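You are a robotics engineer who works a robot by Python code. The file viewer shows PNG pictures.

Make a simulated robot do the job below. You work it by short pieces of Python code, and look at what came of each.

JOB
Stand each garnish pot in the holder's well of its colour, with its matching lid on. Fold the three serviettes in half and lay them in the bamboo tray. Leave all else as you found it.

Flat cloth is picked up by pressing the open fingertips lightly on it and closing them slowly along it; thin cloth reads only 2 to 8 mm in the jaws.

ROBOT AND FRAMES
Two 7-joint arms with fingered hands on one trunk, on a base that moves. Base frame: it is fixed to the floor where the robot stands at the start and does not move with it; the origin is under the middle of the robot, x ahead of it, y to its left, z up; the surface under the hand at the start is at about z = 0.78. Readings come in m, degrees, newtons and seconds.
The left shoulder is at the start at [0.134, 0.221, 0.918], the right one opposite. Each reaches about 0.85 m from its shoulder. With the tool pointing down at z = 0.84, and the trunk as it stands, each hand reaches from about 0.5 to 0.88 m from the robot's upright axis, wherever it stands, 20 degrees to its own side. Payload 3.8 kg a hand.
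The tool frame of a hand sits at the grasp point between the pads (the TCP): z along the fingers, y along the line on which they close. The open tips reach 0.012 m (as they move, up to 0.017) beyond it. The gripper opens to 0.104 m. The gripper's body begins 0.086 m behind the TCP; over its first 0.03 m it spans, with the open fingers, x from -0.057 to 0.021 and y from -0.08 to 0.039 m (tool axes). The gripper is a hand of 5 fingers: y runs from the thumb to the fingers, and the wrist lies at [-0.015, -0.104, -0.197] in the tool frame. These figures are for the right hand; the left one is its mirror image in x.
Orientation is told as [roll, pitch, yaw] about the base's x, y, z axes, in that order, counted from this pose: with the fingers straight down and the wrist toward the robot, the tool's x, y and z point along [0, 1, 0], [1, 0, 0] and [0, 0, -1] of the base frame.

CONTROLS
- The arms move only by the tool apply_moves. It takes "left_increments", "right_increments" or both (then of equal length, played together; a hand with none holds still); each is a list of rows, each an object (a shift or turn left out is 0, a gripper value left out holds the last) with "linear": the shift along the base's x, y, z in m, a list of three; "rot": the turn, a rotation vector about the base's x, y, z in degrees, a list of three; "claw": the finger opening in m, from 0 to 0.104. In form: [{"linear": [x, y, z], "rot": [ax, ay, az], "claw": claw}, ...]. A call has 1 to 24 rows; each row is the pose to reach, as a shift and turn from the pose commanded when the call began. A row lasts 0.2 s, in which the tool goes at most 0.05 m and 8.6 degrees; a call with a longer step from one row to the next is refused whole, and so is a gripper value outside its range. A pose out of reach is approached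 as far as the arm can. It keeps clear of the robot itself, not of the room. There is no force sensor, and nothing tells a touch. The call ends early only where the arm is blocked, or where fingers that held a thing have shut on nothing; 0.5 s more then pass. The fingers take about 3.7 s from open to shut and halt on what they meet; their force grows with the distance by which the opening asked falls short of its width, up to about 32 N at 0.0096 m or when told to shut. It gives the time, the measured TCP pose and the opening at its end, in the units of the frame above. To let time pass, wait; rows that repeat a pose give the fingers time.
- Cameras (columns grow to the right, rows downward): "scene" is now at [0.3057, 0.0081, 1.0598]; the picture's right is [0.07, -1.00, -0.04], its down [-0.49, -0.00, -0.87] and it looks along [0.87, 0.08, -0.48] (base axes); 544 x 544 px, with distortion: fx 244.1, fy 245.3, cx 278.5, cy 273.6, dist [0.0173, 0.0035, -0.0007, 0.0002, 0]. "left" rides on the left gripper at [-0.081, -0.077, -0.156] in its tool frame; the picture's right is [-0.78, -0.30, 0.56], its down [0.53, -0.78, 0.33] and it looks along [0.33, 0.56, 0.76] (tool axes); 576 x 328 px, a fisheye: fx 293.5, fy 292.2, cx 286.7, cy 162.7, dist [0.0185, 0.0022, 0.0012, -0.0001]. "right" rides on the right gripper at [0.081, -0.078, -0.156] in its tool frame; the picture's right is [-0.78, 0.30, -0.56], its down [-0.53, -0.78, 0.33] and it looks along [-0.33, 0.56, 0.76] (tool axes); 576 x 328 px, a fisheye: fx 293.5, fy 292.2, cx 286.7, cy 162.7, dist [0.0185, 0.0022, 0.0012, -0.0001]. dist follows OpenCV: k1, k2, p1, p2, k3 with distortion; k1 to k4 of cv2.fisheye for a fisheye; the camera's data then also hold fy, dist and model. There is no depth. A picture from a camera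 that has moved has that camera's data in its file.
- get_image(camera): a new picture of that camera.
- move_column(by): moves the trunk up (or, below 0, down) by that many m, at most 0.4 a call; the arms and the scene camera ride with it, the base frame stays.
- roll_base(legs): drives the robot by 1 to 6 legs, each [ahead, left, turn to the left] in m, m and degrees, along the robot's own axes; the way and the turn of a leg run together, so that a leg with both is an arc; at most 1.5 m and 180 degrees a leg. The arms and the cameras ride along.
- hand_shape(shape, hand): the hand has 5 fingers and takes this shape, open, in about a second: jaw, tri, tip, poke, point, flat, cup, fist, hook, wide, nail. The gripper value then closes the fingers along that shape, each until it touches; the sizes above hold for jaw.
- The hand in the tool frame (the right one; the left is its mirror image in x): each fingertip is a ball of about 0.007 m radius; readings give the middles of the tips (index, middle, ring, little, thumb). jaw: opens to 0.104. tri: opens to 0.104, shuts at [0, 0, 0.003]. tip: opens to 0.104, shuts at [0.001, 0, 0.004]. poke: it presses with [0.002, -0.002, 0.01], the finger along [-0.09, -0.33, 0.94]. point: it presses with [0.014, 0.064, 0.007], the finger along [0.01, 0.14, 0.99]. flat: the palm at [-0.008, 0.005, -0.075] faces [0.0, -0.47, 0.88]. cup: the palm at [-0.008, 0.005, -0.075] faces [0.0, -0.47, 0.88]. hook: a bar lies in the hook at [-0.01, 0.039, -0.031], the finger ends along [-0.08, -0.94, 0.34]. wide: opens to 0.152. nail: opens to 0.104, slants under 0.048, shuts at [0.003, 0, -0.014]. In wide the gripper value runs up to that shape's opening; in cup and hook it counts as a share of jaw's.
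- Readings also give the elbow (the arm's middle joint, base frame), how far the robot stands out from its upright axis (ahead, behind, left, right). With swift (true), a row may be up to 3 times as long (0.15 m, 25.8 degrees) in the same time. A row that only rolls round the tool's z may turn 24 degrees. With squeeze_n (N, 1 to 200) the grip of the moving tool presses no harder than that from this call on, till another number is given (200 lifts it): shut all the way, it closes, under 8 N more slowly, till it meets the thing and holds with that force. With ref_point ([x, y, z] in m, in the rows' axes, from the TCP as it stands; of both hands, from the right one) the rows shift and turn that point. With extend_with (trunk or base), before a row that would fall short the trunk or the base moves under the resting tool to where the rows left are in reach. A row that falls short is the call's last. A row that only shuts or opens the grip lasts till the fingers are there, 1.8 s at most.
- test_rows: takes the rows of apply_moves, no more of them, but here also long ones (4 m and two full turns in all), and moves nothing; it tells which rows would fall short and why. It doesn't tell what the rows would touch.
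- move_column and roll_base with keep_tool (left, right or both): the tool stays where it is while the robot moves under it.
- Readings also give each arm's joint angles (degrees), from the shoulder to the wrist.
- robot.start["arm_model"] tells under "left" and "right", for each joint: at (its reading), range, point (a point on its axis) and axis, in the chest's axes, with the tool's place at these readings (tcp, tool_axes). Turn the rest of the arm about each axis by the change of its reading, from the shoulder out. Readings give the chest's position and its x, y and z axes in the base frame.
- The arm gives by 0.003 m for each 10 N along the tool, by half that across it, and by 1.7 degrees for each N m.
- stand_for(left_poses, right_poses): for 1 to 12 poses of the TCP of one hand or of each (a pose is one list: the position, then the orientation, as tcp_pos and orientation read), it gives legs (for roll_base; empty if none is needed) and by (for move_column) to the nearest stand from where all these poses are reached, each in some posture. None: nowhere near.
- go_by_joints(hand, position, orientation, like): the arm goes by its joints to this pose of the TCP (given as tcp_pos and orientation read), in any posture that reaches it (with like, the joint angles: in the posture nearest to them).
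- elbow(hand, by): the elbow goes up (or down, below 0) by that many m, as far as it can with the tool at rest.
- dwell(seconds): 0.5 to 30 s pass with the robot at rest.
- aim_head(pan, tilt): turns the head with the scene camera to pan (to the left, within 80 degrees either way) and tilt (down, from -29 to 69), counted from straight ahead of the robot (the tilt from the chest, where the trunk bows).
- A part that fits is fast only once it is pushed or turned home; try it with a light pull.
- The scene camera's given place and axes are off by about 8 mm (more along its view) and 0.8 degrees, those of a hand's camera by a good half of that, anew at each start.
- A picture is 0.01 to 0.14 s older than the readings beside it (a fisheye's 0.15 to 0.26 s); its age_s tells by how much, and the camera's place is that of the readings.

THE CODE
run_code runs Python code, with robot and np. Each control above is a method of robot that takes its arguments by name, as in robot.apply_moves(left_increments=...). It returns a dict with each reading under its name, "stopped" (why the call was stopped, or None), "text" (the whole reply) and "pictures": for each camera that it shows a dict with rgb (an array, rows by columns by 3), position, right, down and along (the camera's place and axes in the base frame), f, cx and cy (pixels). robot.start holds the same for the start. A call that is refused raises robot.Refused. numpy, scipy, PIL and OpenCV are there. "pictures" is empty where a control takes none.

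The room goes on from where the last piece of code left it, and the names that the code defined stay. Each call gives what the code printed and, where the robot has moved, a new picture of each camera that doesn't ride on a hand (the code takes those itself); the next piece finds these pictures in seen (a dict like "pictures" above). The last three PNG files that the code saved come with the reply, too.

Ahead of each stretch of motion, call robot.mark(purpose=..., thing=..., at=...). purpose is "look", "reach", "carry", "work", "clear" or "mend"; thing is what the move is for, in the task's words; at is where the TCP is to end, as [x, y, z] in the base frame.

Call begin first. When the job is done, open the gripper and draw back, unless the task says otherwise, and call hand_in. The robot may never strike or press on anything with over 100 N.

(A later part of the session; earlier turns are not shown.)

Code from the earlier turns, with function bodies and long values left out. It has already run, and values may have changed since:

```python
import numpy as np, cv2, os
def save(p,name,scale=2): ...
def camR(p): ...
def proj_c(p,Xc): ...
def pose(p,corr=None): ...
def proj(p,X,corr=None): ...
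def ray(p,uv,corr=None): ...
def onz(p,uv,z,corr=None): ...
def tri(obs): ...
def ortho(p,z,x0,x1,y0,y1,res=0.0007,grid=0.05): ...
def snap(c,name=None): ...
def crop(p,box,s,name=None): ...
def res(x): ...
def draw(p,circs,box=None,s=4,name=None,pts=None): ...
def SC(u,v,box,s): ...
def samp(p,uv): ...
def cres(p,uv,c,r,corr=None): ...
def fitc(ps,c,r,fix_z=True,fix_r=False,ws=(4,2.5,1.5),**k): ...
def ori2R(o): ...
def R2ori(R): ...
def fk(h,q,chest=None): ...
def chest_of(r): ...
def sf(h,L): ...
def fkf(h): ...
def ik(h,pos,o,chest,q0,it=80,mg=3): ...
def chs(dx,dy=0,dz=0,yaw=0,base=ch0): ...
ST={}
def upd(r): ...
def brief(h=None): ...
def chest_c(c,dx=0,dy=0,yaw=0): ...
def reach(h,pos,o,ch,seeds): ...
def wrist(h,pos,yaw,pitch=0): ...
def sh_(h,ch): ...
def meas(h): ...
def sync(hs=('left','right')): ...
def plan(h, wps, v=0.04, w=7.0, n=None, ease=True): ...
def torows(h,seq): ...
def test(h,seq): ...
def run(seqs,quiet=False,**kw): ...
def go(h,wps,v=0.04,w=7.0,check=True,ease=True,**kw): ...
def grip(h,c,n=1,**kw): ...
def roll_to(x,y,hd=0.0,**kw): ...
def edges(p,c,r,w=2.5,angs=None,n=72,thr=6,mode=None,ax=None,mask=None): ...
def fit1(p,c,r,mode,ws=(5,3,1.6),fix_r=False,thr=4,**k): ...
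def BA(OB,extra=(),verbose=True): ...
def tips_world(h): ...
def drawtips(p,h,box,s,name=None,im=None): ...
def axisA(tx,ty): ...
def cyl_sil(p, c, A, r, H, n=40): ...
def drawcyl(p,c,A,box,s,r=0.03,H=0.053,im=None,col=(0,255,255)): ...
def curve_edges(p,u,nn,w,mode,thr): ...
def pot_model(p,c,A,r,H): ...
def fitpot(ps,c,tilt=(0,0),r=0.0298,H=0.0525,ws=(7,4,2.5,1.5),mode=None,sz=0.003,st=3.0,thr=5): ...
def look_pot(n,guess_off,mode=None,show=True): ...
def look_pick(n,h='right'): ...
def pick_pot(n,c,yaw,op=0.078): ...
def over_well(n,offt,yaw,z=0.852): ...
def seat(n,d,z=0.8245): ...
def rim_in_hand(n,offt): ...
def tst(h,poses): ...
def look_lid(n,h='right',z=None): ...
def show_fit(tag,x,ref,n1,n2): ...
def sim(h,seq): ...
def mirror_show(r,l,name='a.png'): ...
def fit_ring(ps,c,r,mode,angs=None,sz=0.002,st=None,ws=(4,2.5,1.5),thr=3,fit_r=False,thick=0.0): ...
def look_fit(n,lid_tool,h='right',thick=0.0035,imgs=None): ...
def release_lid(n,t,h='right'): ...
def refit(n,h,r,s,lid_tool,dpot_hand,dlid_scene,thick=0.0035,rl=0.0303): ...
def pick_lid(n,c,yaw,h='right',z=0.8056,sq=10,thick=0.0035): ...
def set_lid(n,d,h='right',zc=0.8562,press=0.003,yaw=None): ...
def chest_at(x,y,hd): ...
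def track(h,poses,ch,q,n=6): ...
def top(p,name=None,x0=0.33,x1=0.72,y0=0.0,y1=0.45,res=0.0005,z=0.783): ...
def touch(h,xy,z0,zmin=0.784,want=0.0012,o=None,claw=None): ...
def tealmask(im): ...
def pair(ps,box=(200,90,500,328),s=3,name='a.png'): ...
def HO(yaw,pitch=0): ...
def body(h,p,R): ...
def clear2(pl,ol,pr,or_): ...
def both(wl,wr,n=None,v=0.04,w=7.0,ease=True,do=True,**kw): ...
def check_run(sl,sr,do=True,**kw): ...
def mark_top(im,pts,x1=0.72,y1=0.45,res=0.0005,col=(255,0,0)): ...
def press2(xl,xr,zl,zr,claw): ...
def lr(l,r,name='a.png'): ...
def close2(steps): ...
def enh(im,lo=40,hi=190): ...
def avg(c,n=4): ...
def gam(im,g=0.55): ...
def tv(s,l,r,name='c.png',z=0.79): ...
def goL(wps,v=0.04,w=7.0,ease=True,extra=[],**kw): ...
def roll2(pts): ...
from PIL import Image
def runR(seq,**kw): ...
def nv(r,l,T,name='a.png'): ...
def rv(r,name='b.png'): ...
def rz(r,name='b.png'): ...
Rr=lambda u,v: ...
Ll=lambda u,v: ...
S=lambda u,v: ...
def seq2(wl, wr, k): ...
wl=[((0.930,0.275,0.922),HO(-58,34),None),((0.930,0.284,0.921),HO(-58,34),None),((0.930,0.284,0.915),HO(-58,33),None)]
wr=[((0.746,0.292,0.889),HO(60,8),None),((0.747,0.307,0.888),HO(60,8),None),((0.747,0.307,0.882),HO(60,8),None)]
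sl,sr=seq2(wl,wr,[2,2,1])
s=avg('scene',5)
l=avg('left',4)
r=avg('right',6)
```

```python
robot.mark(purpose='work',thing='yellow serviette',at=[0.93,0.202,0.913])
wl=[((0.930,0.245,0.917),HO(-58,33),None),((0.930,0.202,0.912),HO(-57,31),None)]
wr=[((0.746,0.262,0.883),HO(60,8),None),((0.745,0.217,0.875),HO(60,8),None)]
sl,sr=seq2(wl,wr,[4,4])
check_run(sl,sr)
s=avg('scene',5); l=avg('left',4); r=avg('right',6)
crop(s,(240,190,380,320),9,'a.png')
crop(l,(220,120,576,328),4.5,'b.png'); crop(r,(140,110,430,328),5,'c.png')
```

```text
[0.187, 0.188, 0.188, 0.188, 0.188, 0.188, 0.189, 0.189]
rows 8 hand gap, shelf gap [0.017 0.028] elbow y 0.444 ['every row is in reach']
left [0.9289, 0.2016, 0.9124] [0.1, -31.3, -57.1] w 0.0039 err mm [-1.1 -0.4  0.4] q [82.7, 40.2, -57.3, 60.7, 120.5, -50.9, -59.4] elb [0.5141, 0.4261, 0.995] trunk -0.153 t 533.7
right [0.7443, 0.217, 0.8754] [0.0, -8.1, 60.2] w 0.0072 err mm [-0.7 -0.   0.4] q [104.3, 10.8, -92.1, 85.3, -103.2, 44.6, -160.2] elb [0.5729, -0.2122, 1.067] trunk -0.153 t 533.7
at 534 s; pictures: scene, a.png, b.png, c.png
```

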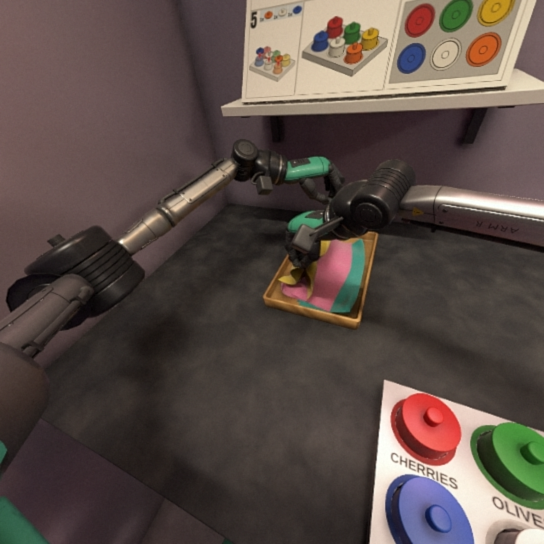

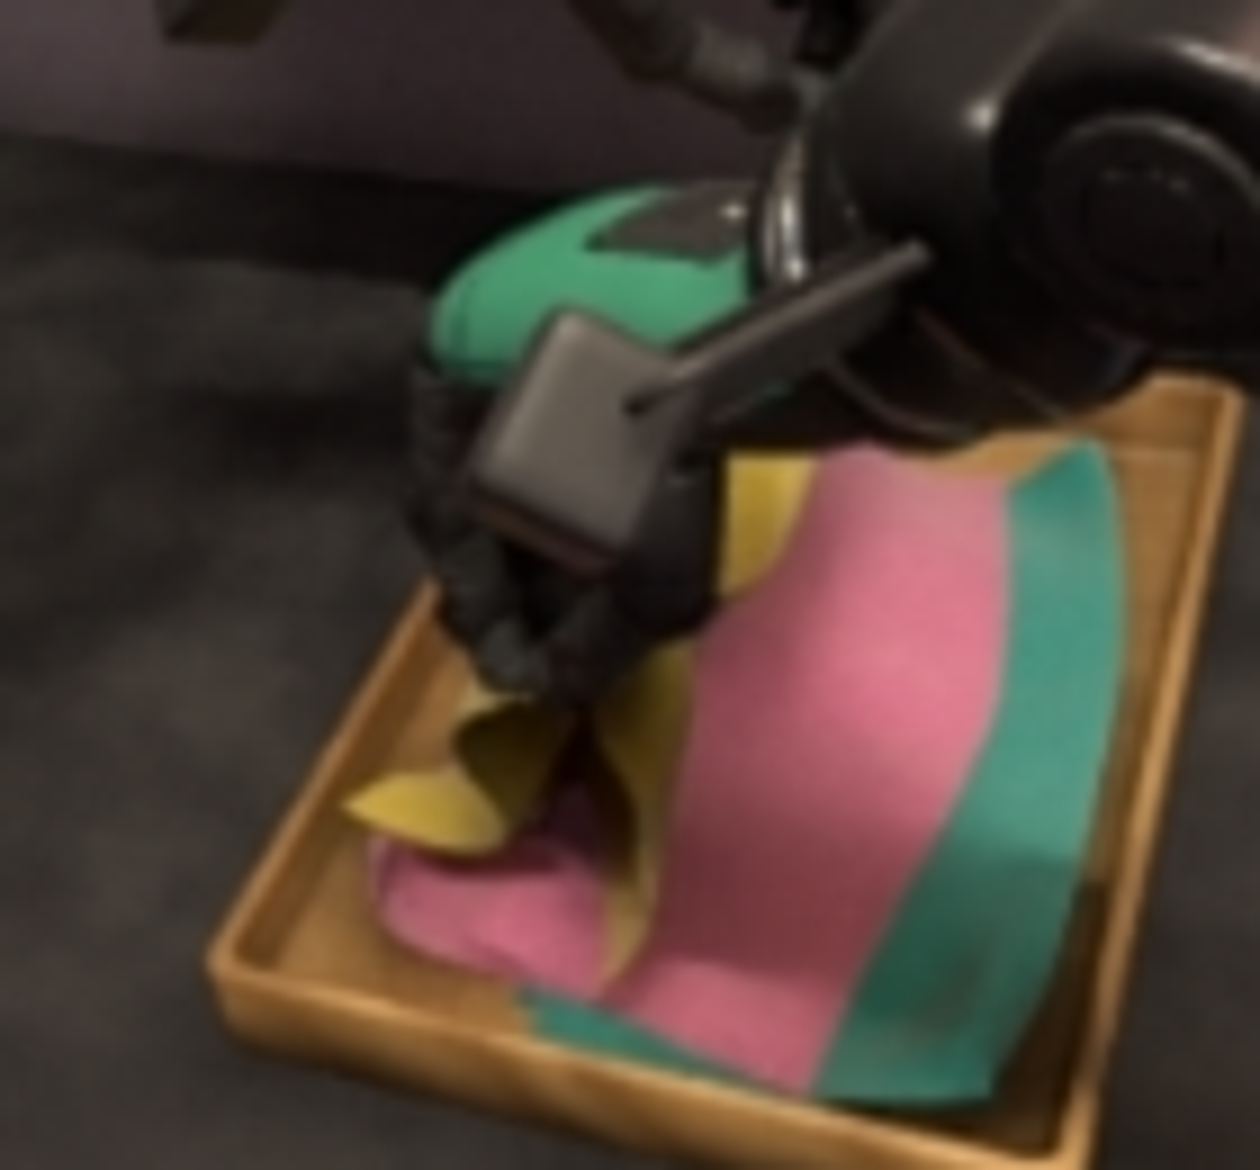

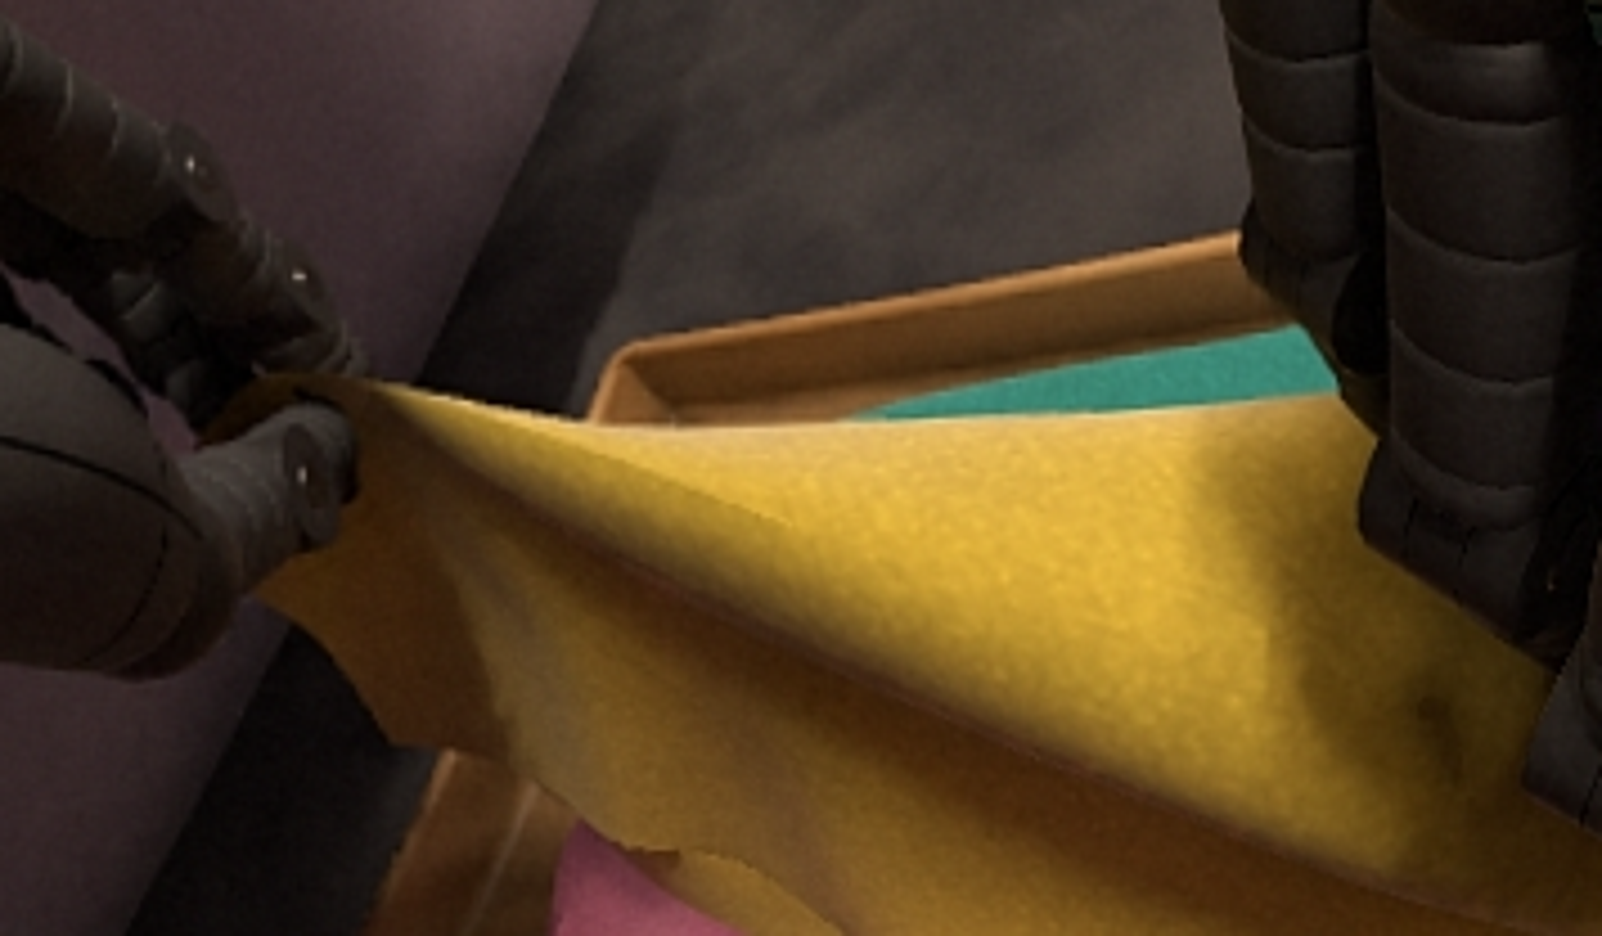

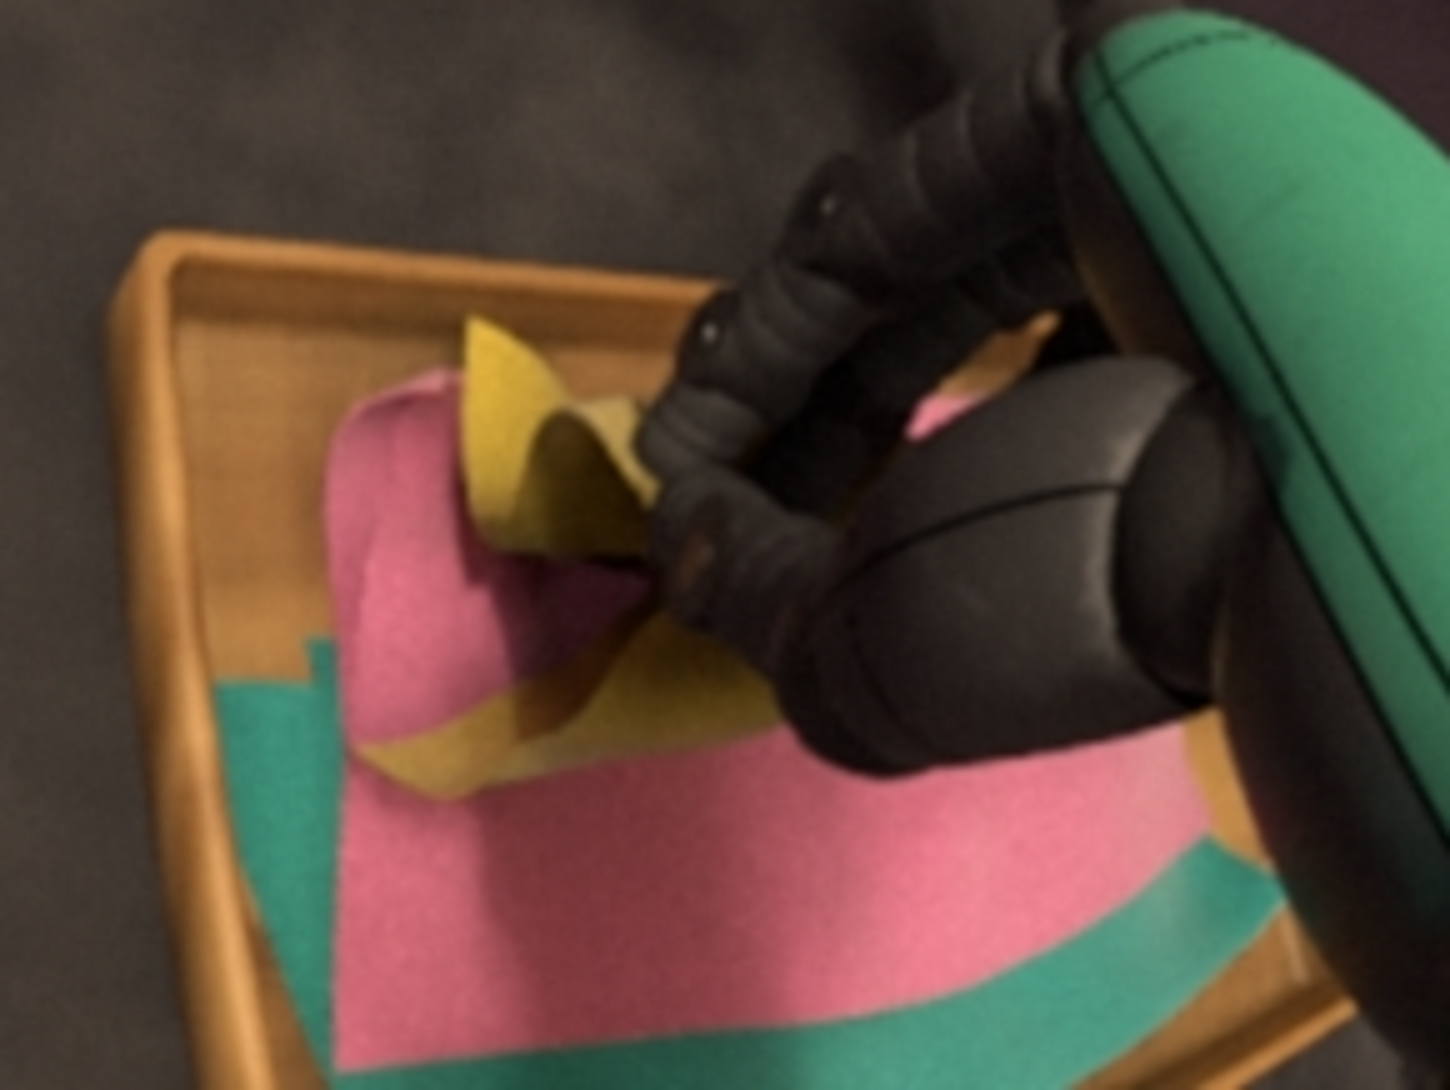

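```python
S=lambda u,v:np.array([240+u/9,190+v/9]); Rr=lambda u,v:np.array([140+u/5,110+v/5])
for n,a,b in(('NL',S(345,805),Rr(470,315)),('NR',S(600,995),Rr(350,745)),('root',S(490,850),Rr(490,545)),('pinkNR',S(812,1092),Rr(335,1070))):
    print(n,tri([(s,a),(r,b)]))
print('FR?',onz(l,Ll(625,850),0.80).round(3),onz(l,Ll(750,935),0.80).round(3),'FL',[onz(l,Ll(395,742),z).round(3) for z in(0.83,0.84,0.85)])
print(ST['right_fingertips'])
for yaw,pit in((-57,26),(-65,26),(-72,26),(-78,26),(-65,20),(-72,32)):
    print(yaw,pit,[tuple(map(float,clear2((0.93,yl,0.885),HO(yaw,pit),(0.757,0.318,z),HO(yr,pr_)))) for yl in(0.245,0.26) for z,yr,pr_ in((0.886,58,8),(0.886,55,20))])
```

```text
NL (array([0.7531, 0.2805, 0.8016]), [[-0.1, -0.1], [-0.0, 0.3]])
NR (array([0.7251, 0.2032, 0.7881]), [[-0.3, 0.0], [0.4, 0.7]])
root (array([0.7498, 0.2374, 0.8019]), [[0.8, 0.1], [-0.7, -1.9]])
pinkNR (array([0.7142, 0.1493, 0.787 ]), [[-0.4, 0.1], [0.7, 0.7]])
FR? [0.936 0.217 0.8  ] [0.903 0.229 0.8  ] FL [array([0.976, 0.214, 0.83 ]), array([0.965, 0.218, 0.84 ]), array([0.954, 0.221, 0.85 ])]
[[0.0057, 0.0102, 0.0038], [-0.0113, 0.0102, 0.0028], [-0.0284, 0.0068, 0.0], [-0.0422, 0.0092, -0.0119], [0.001, -0.0008, 0.0003]]
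-57 26 [(-0.031, 0.032), (-0.021, 0.032), (-0.025, 0.032), (-0.012, 0.032)]
-65 26 [(-0.017, 0.019), (0.0, 0.019), (-0.008, 0.019), (0.009, 0.019)]
-72 26 [(0.001, 0.011), (0.02, 0.011), (0.012, 0.011), (0.03, 0.011)]
-78 26 [(0.018, 0.01), (0.037, 0.01), (0.029, 0.01), (0.048, 0.01)]
-65 20 [(-0.011, -0.0), (0.002, -0.0), (-0.003, -0.0), (0.012, -0.0)]
-72 32 [(0.003, 0.031), (0.021, 0.031), (0.015, 0.031), (0.031, 0.031)]
at 534 s; pictures: none, as the robot has not moved
```

```python
robot.mark(purpose='mend',thing='yellow serviette',at=[0.93,0.34,0.905])
wl=[((0.930,0.232,0.934),HO(-58,36),None),((0.930,0.29,0.938),HO(-59,37),None),((0.930,0.338,0.935),HO(-60,37),None),((0.930,0.342,0.906),HO(-60,32),None)]
wr=[((0.749,0.238,0.918),HO(58,10),None),((0.751,0.295,0.936),HO(57,12),None),((0.751,0.345,0.930),HO(57,14),None),((0.751,0.349,0.884),HO(57,14),None)]
sl,sr=seq2(wl,wr,[3,3,3,3])
check_run(sl,sr)
s=avg('scene',5); l=avg('left',4); r=avg('right',6)
crop(s,(210,190,350,320),9,'a.png')
crop(l,(220,120,576,328),4.5,'b.png'); crop(r,(140,110,430,328),5,'c.png')
```

```text
[0.186, 0.184, 0.182, 0.18, 0.179, 0.179, 0.179, 0.179, 0.179, 0.179, 0.18, 0.18]
rows 12 hand gap, shelf gap [0.022 0.025] elbow y 0.447 ['every row is in reach']
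left [0.9287, 0.3422, 0.9067] [0.2, -31.9, -60.1] w 0.0039 err mm [-1.3  0.2  0.7] q [90.3, 35.2, -50.7, 24.1, 124.7, -76.9, -82.8] elb [0.5339, 0.4062, 1.0252] trunk -0.153 t 536.8
right [0.7507, 0.3492, 0.8842] [-0.2, -14.0, 57.1] w 0.007 err mm [-0.3  0.2  0.2] q [103.9, -13.3, -92.8, 60.5, -108.9, 39.5, -153.7] elb [0.559, -0.0898, 1.0641] trunk -0.153 t 536.8
at 537 s; pictures: scene, a.png, b.png, c.png
```

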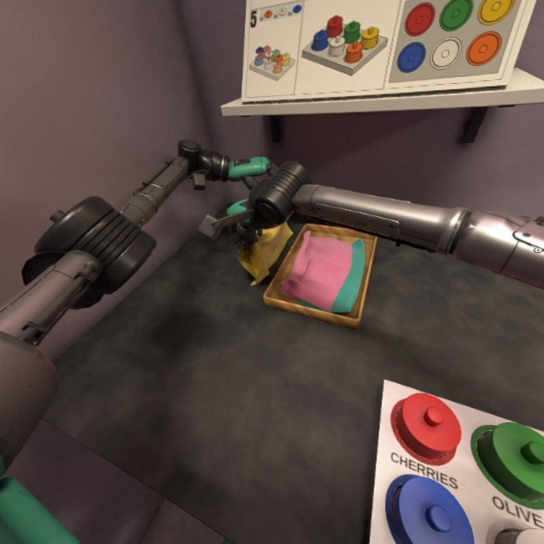

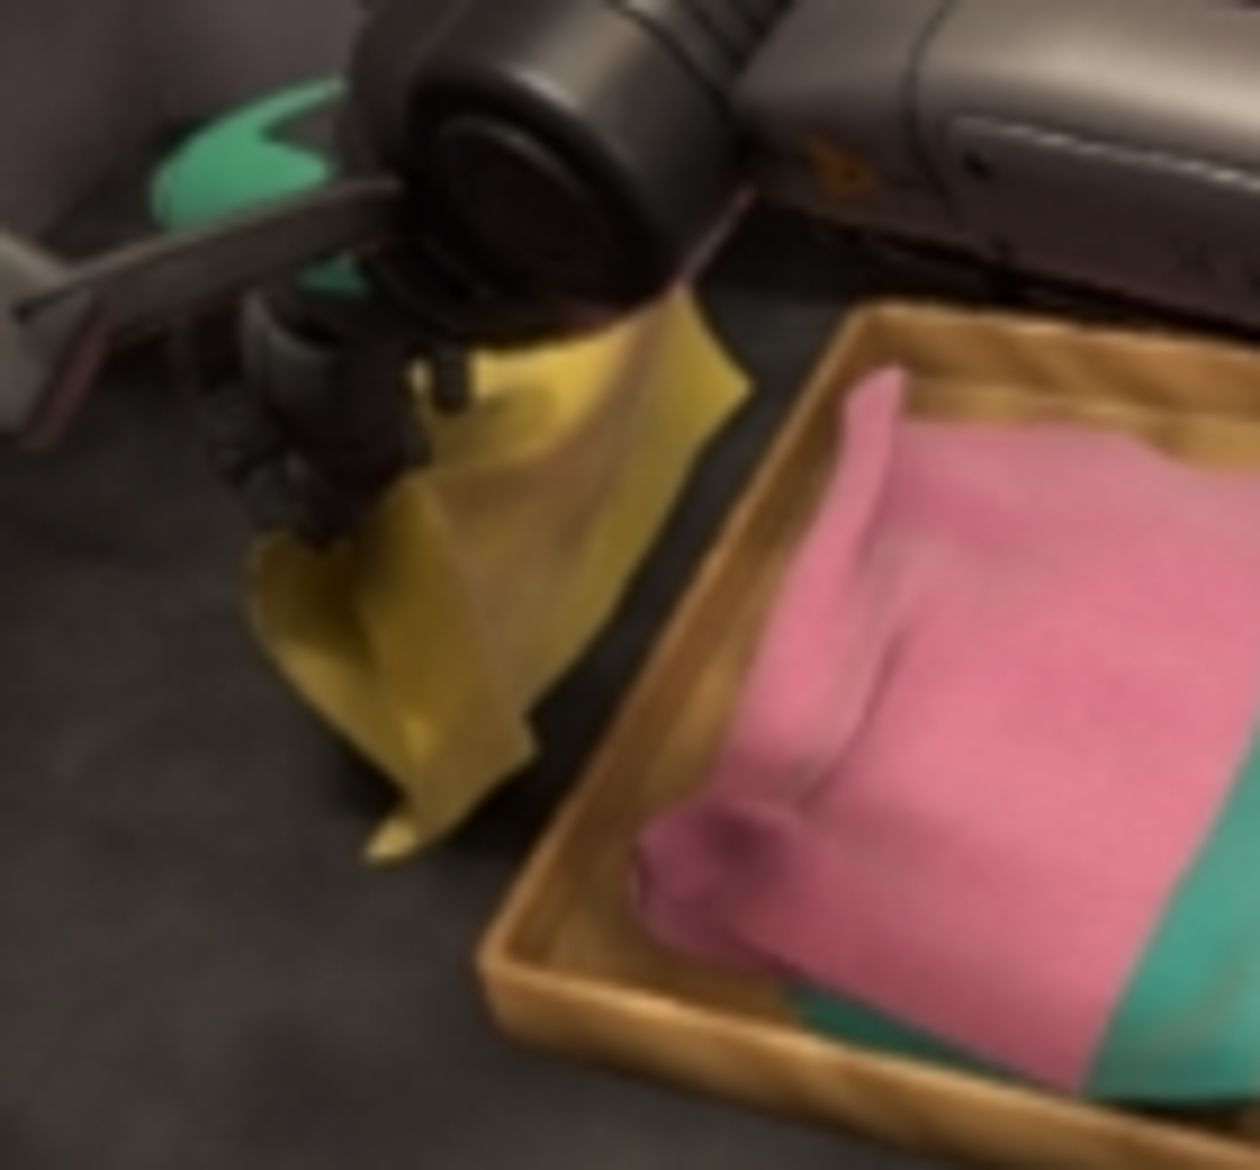

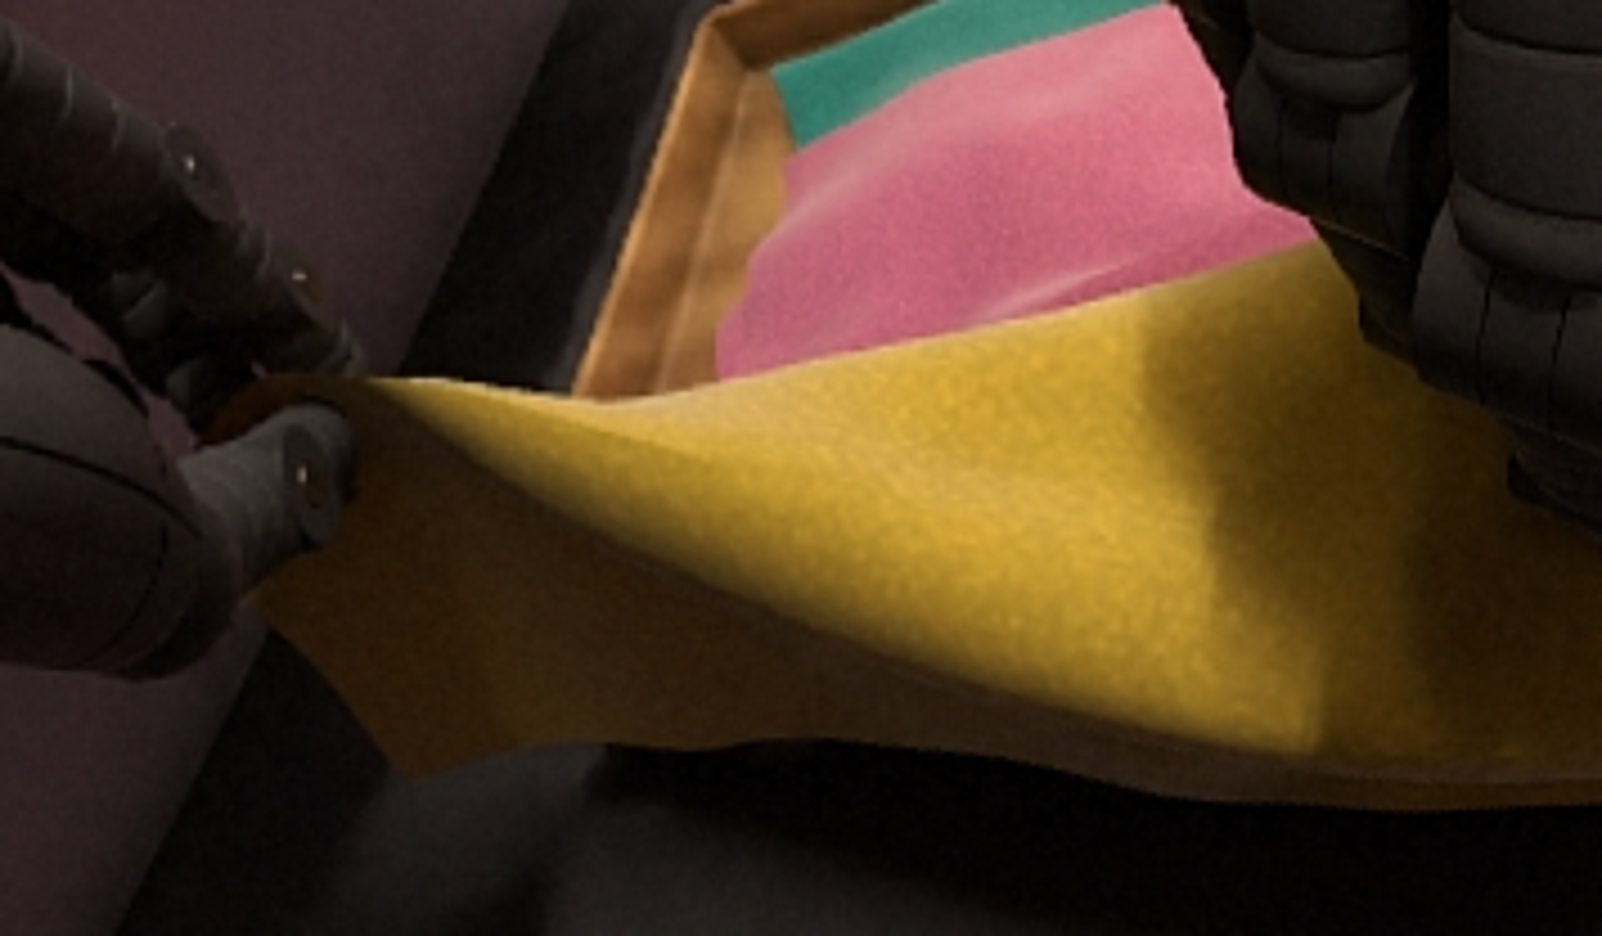

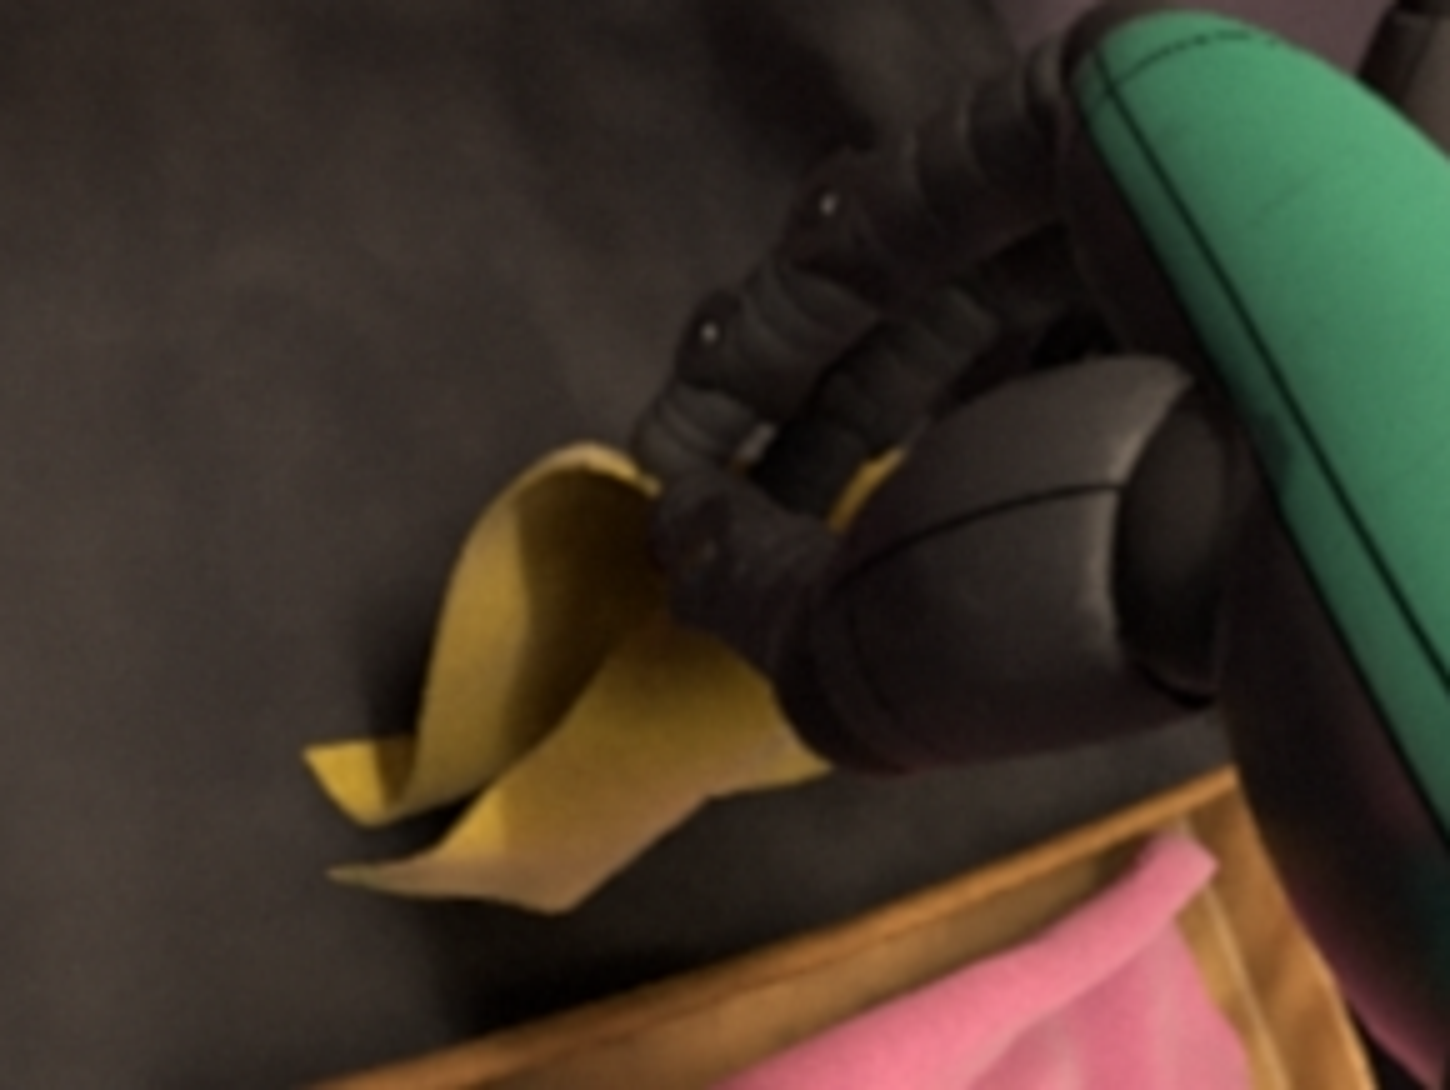

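```python
robot.mark(purpose='work',thing='yellow serviette',at=[0.93,0.197,0.893])
wl=[((0.930,0.31,0.902),HO(-59,31),None),((0.930,0.25,0.896),HO(-58,29),None),((0.930,0.197,0.893),HO(-57,27),None)]
wr=[((0.751,0.318,0.872),HO(57,14),None),((0.751,0.258,0.862),HO(57,14),None),((0.751,0.203,0.856),HO(57,14),None)]
sl,sr=seq2(wl,wr,[3,4,4])
check_run(sl,sr)
s=avg('scene',5); l=avg('left',4); r=avg('right',6)
crop(s,(240,190,380,320),9,'a.png')
crop(l,(220,120,576,328),4.5,'b.png'); crop(r,(140,60,430,328),4.5,'c.png')
```

```text
[0.181, 0.181, 0.182, 0.182, 0.182, 0.182, 0.182, 0.183, 0.183, 0.183, 0.183]
rows 11 hand gap, shelf gap [0.036 0.029] elbow y 0.438 ['every row is in reach']
left [0.929, 0.1967, 0.8935] [0.1, -27.2, -57.0] w 0.0039 err mm [-1.  -0.3  0.5] q [84.2, 39.1, -60.9, 59.6, 118.2, -50.9, -57.3] elb [0.519, 0.4211, 0.998] trunk -0.153 t 540.2
right [0.7506, 0.2029, 0.8564] [-0.2, -14.0, 57.0] w 0.007 err mm [-0.4 -0.1  0.4] q [103.1, 16.0, -96.2, 91.5, -115.0, 36.6, -148.6] elb [0.569, -0.238, 1.0599] trunk -0.153 t 540.2
at 540 s; pictures: scene, a.png, b.png, c.png
```

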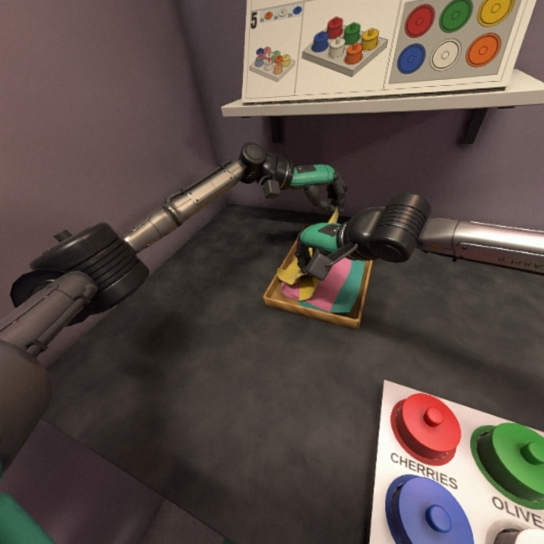

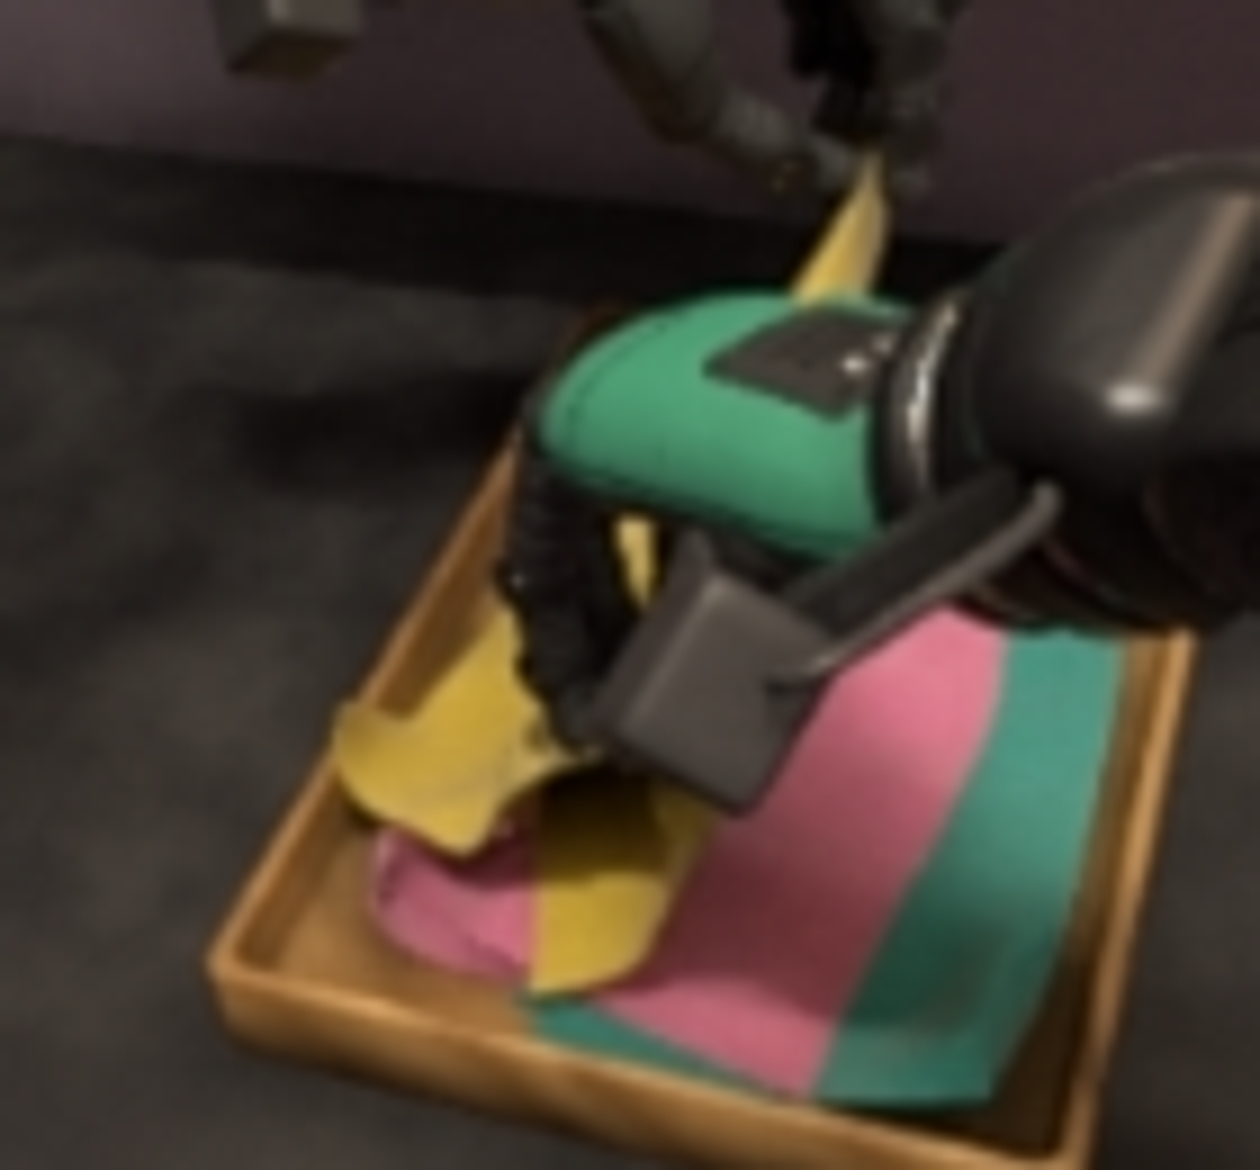

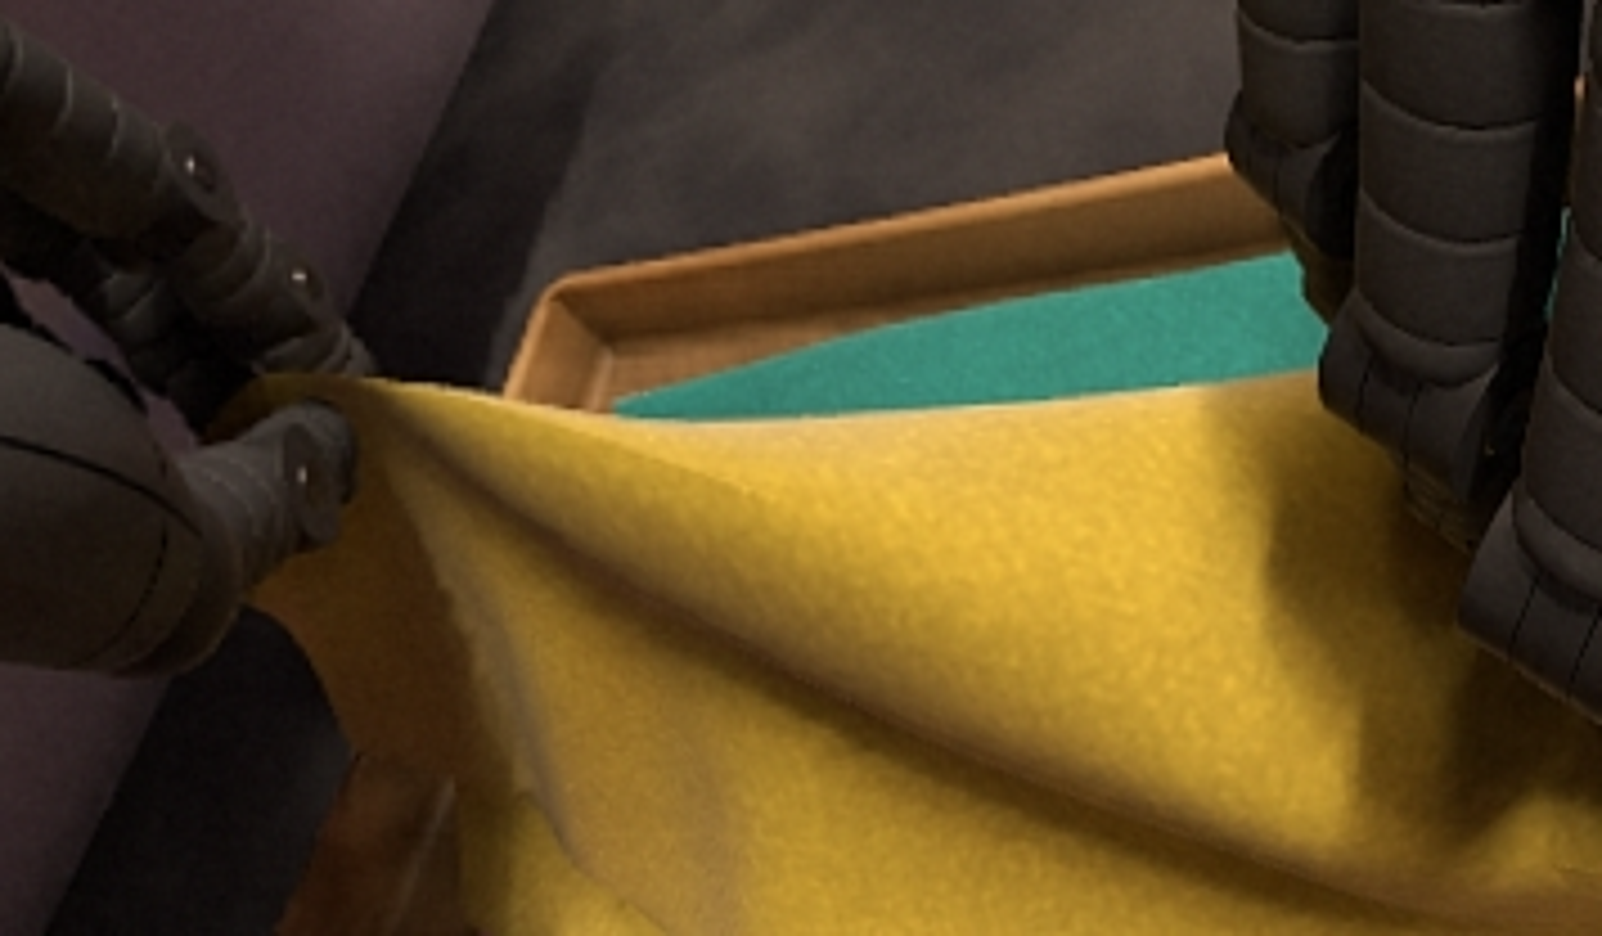

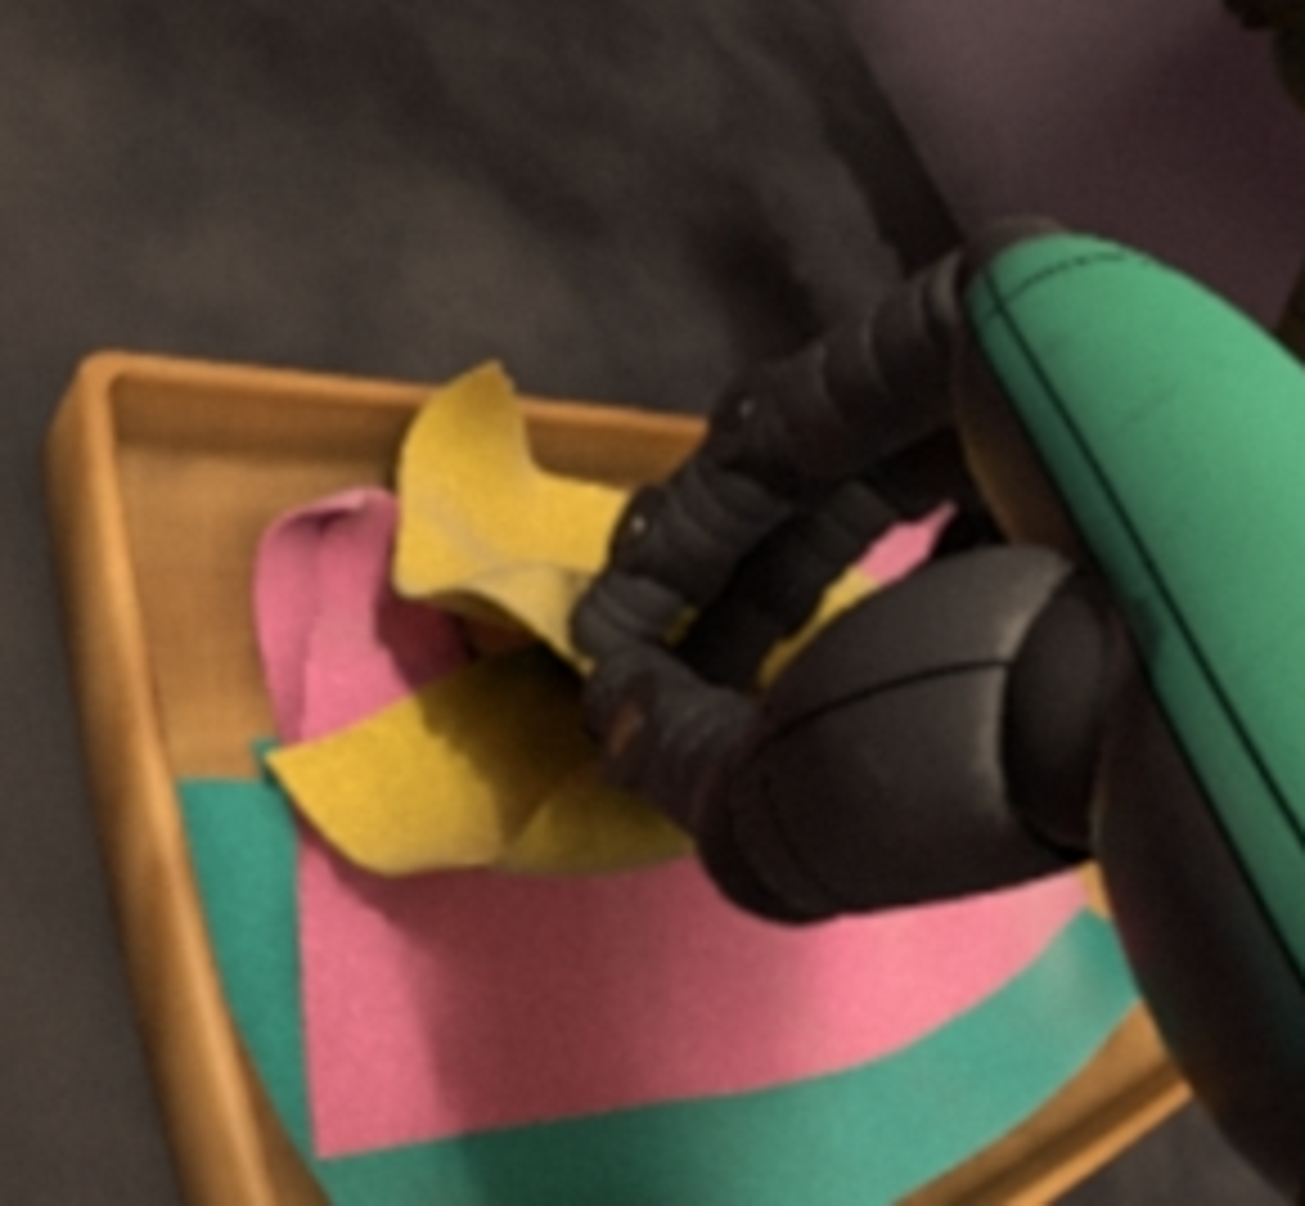

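```python
S=lambda u,v:np.array([240+u/9,190+v/9]); Rr=lambda u,v:np.array([140+u/4.5,60+v/4.5])
for n,a,b in(('NL',S(350,700),Rr(497,362)),('NR',S(530,995),Rr(268,755)),('topedge',S(465,858),Rr(398,592)),('belly',S(635,978),Rr(385,875))):
    print(n,tri([(s,a),(r,b)]))
print('FL',[onz(l,Ll(355,752),z).round(3) for z in(0.82,0.83,0.84)],'bottom far edge',[onz(l,Ll(*q),z).round(3) for q,z in(((455,790),0.81),((462,935),0.80))])
Image.fromarray(np.uint8(255*(l['rgb']/255.)**0.7)).crop((250,200,450,328)).resize((1400,896),Image.LANCZOS).save('a.png')
```

```text
NL (array([0.7588, 0.2782, 0.8332]), [[-0.0, -0.0], [-0.0, 0.0]])
NR (array([0.7235, 0.2206, 0.7842]), [[-0.2, -0.1], [0.0, 0.7]])
topedge (array([0.749 , 0.2467, 0.7986]), [[-0.2, -0.3], [-0.5, 1.0]])
belly (array([0.754 , 0.2029, 0.7633]), [[0.4, 0.1], [-0.4, -1.0]])
FL [array([0.972, 0.22 , 0.82 ]), array([0.962, 0.223, 0.83 ]), array([0.951, 0.226, 0.84 ])] bottom far edge [array([0.953, 0.22 , 0.81 ]), array([0.946, 0.245, 0.8  ])]
at 540 s; pictures: a.png
```

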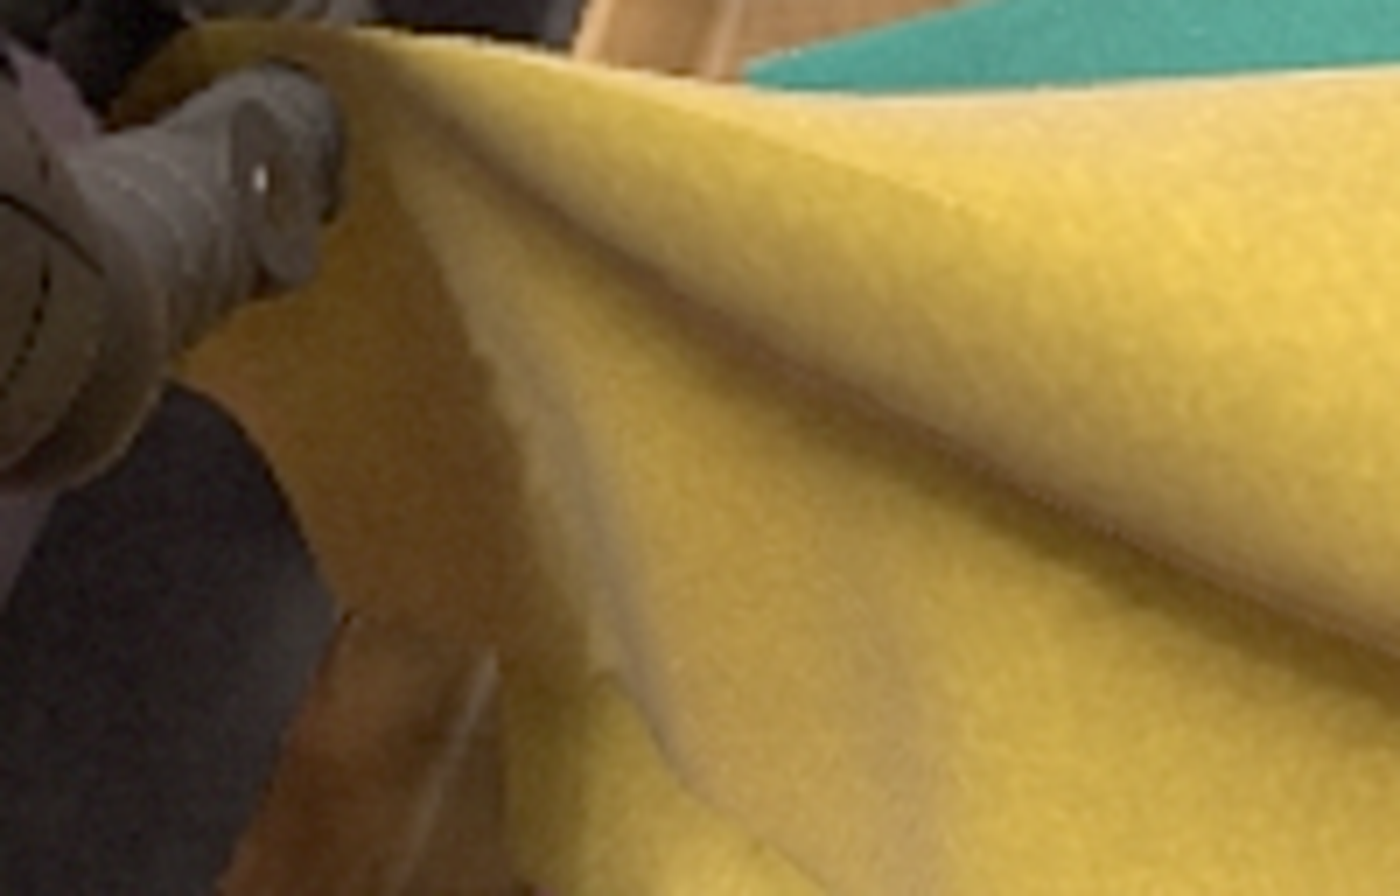

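```python
print([onz(r,Rr(*q),0.80).round(3) for q in((855,572),(875,585),(630,492),(535,470))])
robot.mark(purpose='work',thing='yellow serviette',at=[0.93,0.236,0.876])
wl=[((0.930,0.215,0.884),HO(-57,25),None),((0.930,0.236,0.877),HO(-57,24),None)]
wr=[((0.751,0.200,0.853),HO(57,14),None),((0.751,0.196,0.850),HO(57,14),None)]
sl,sr=seq2(wl,wr,[2,3])
check_run(sl,sr)
s=avg('scene',5); l=avg('left',5); r=avg('right',6)
crop(s,(240,190,380,320),9,'a.png')
Image.fromarray(np.uint8(255*(l['rgb']/255.)**0.7)).crop((240,170,576,328)).resize((1680,790),Image.LANCZOS).save('b.png'); crop(r,(140,60,430,328),4.5,'c.png')
```

```text
[array([0.888, 0.256, 0.8  ]), array([0.894, 0.252, 0.8  ]), array([0.817, 0.274, 0.8  ]), array([0.791, 0.277, 0.8  ])]
[0.182, 0.182, 0.183, 0.184, 0.185]
rows 5 hand gap, shelf gap [0.045 0.029] elbow y 0.43 ['every row is in reach']
left [0.9288, 0.2355, 0.8775] [0.1, -24.0, -57.0] w 0.0039 err mm [-1.2 -0.5  0.5] q [84.3, 39.4, -60.1, 54.3, 117.8, -56.0, -60.9] elb [0.518, 0.4231, 0.9999] trunk -0.153 t 541.9
right [0.7509, 0.1964, 0.8511] [-0.2, -14.0, 57.1] w 0.007 err mm [-0.1  0.4  1.1] q [102.7, 17.0, -96.6, 92.2, -115.4, 36.1, -148.8] elb [0.5679, -0.243, 1.0569] trunk -0.153 t 541.9
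at 542 s; pictures: scene, a.png, b.png, c.png
```

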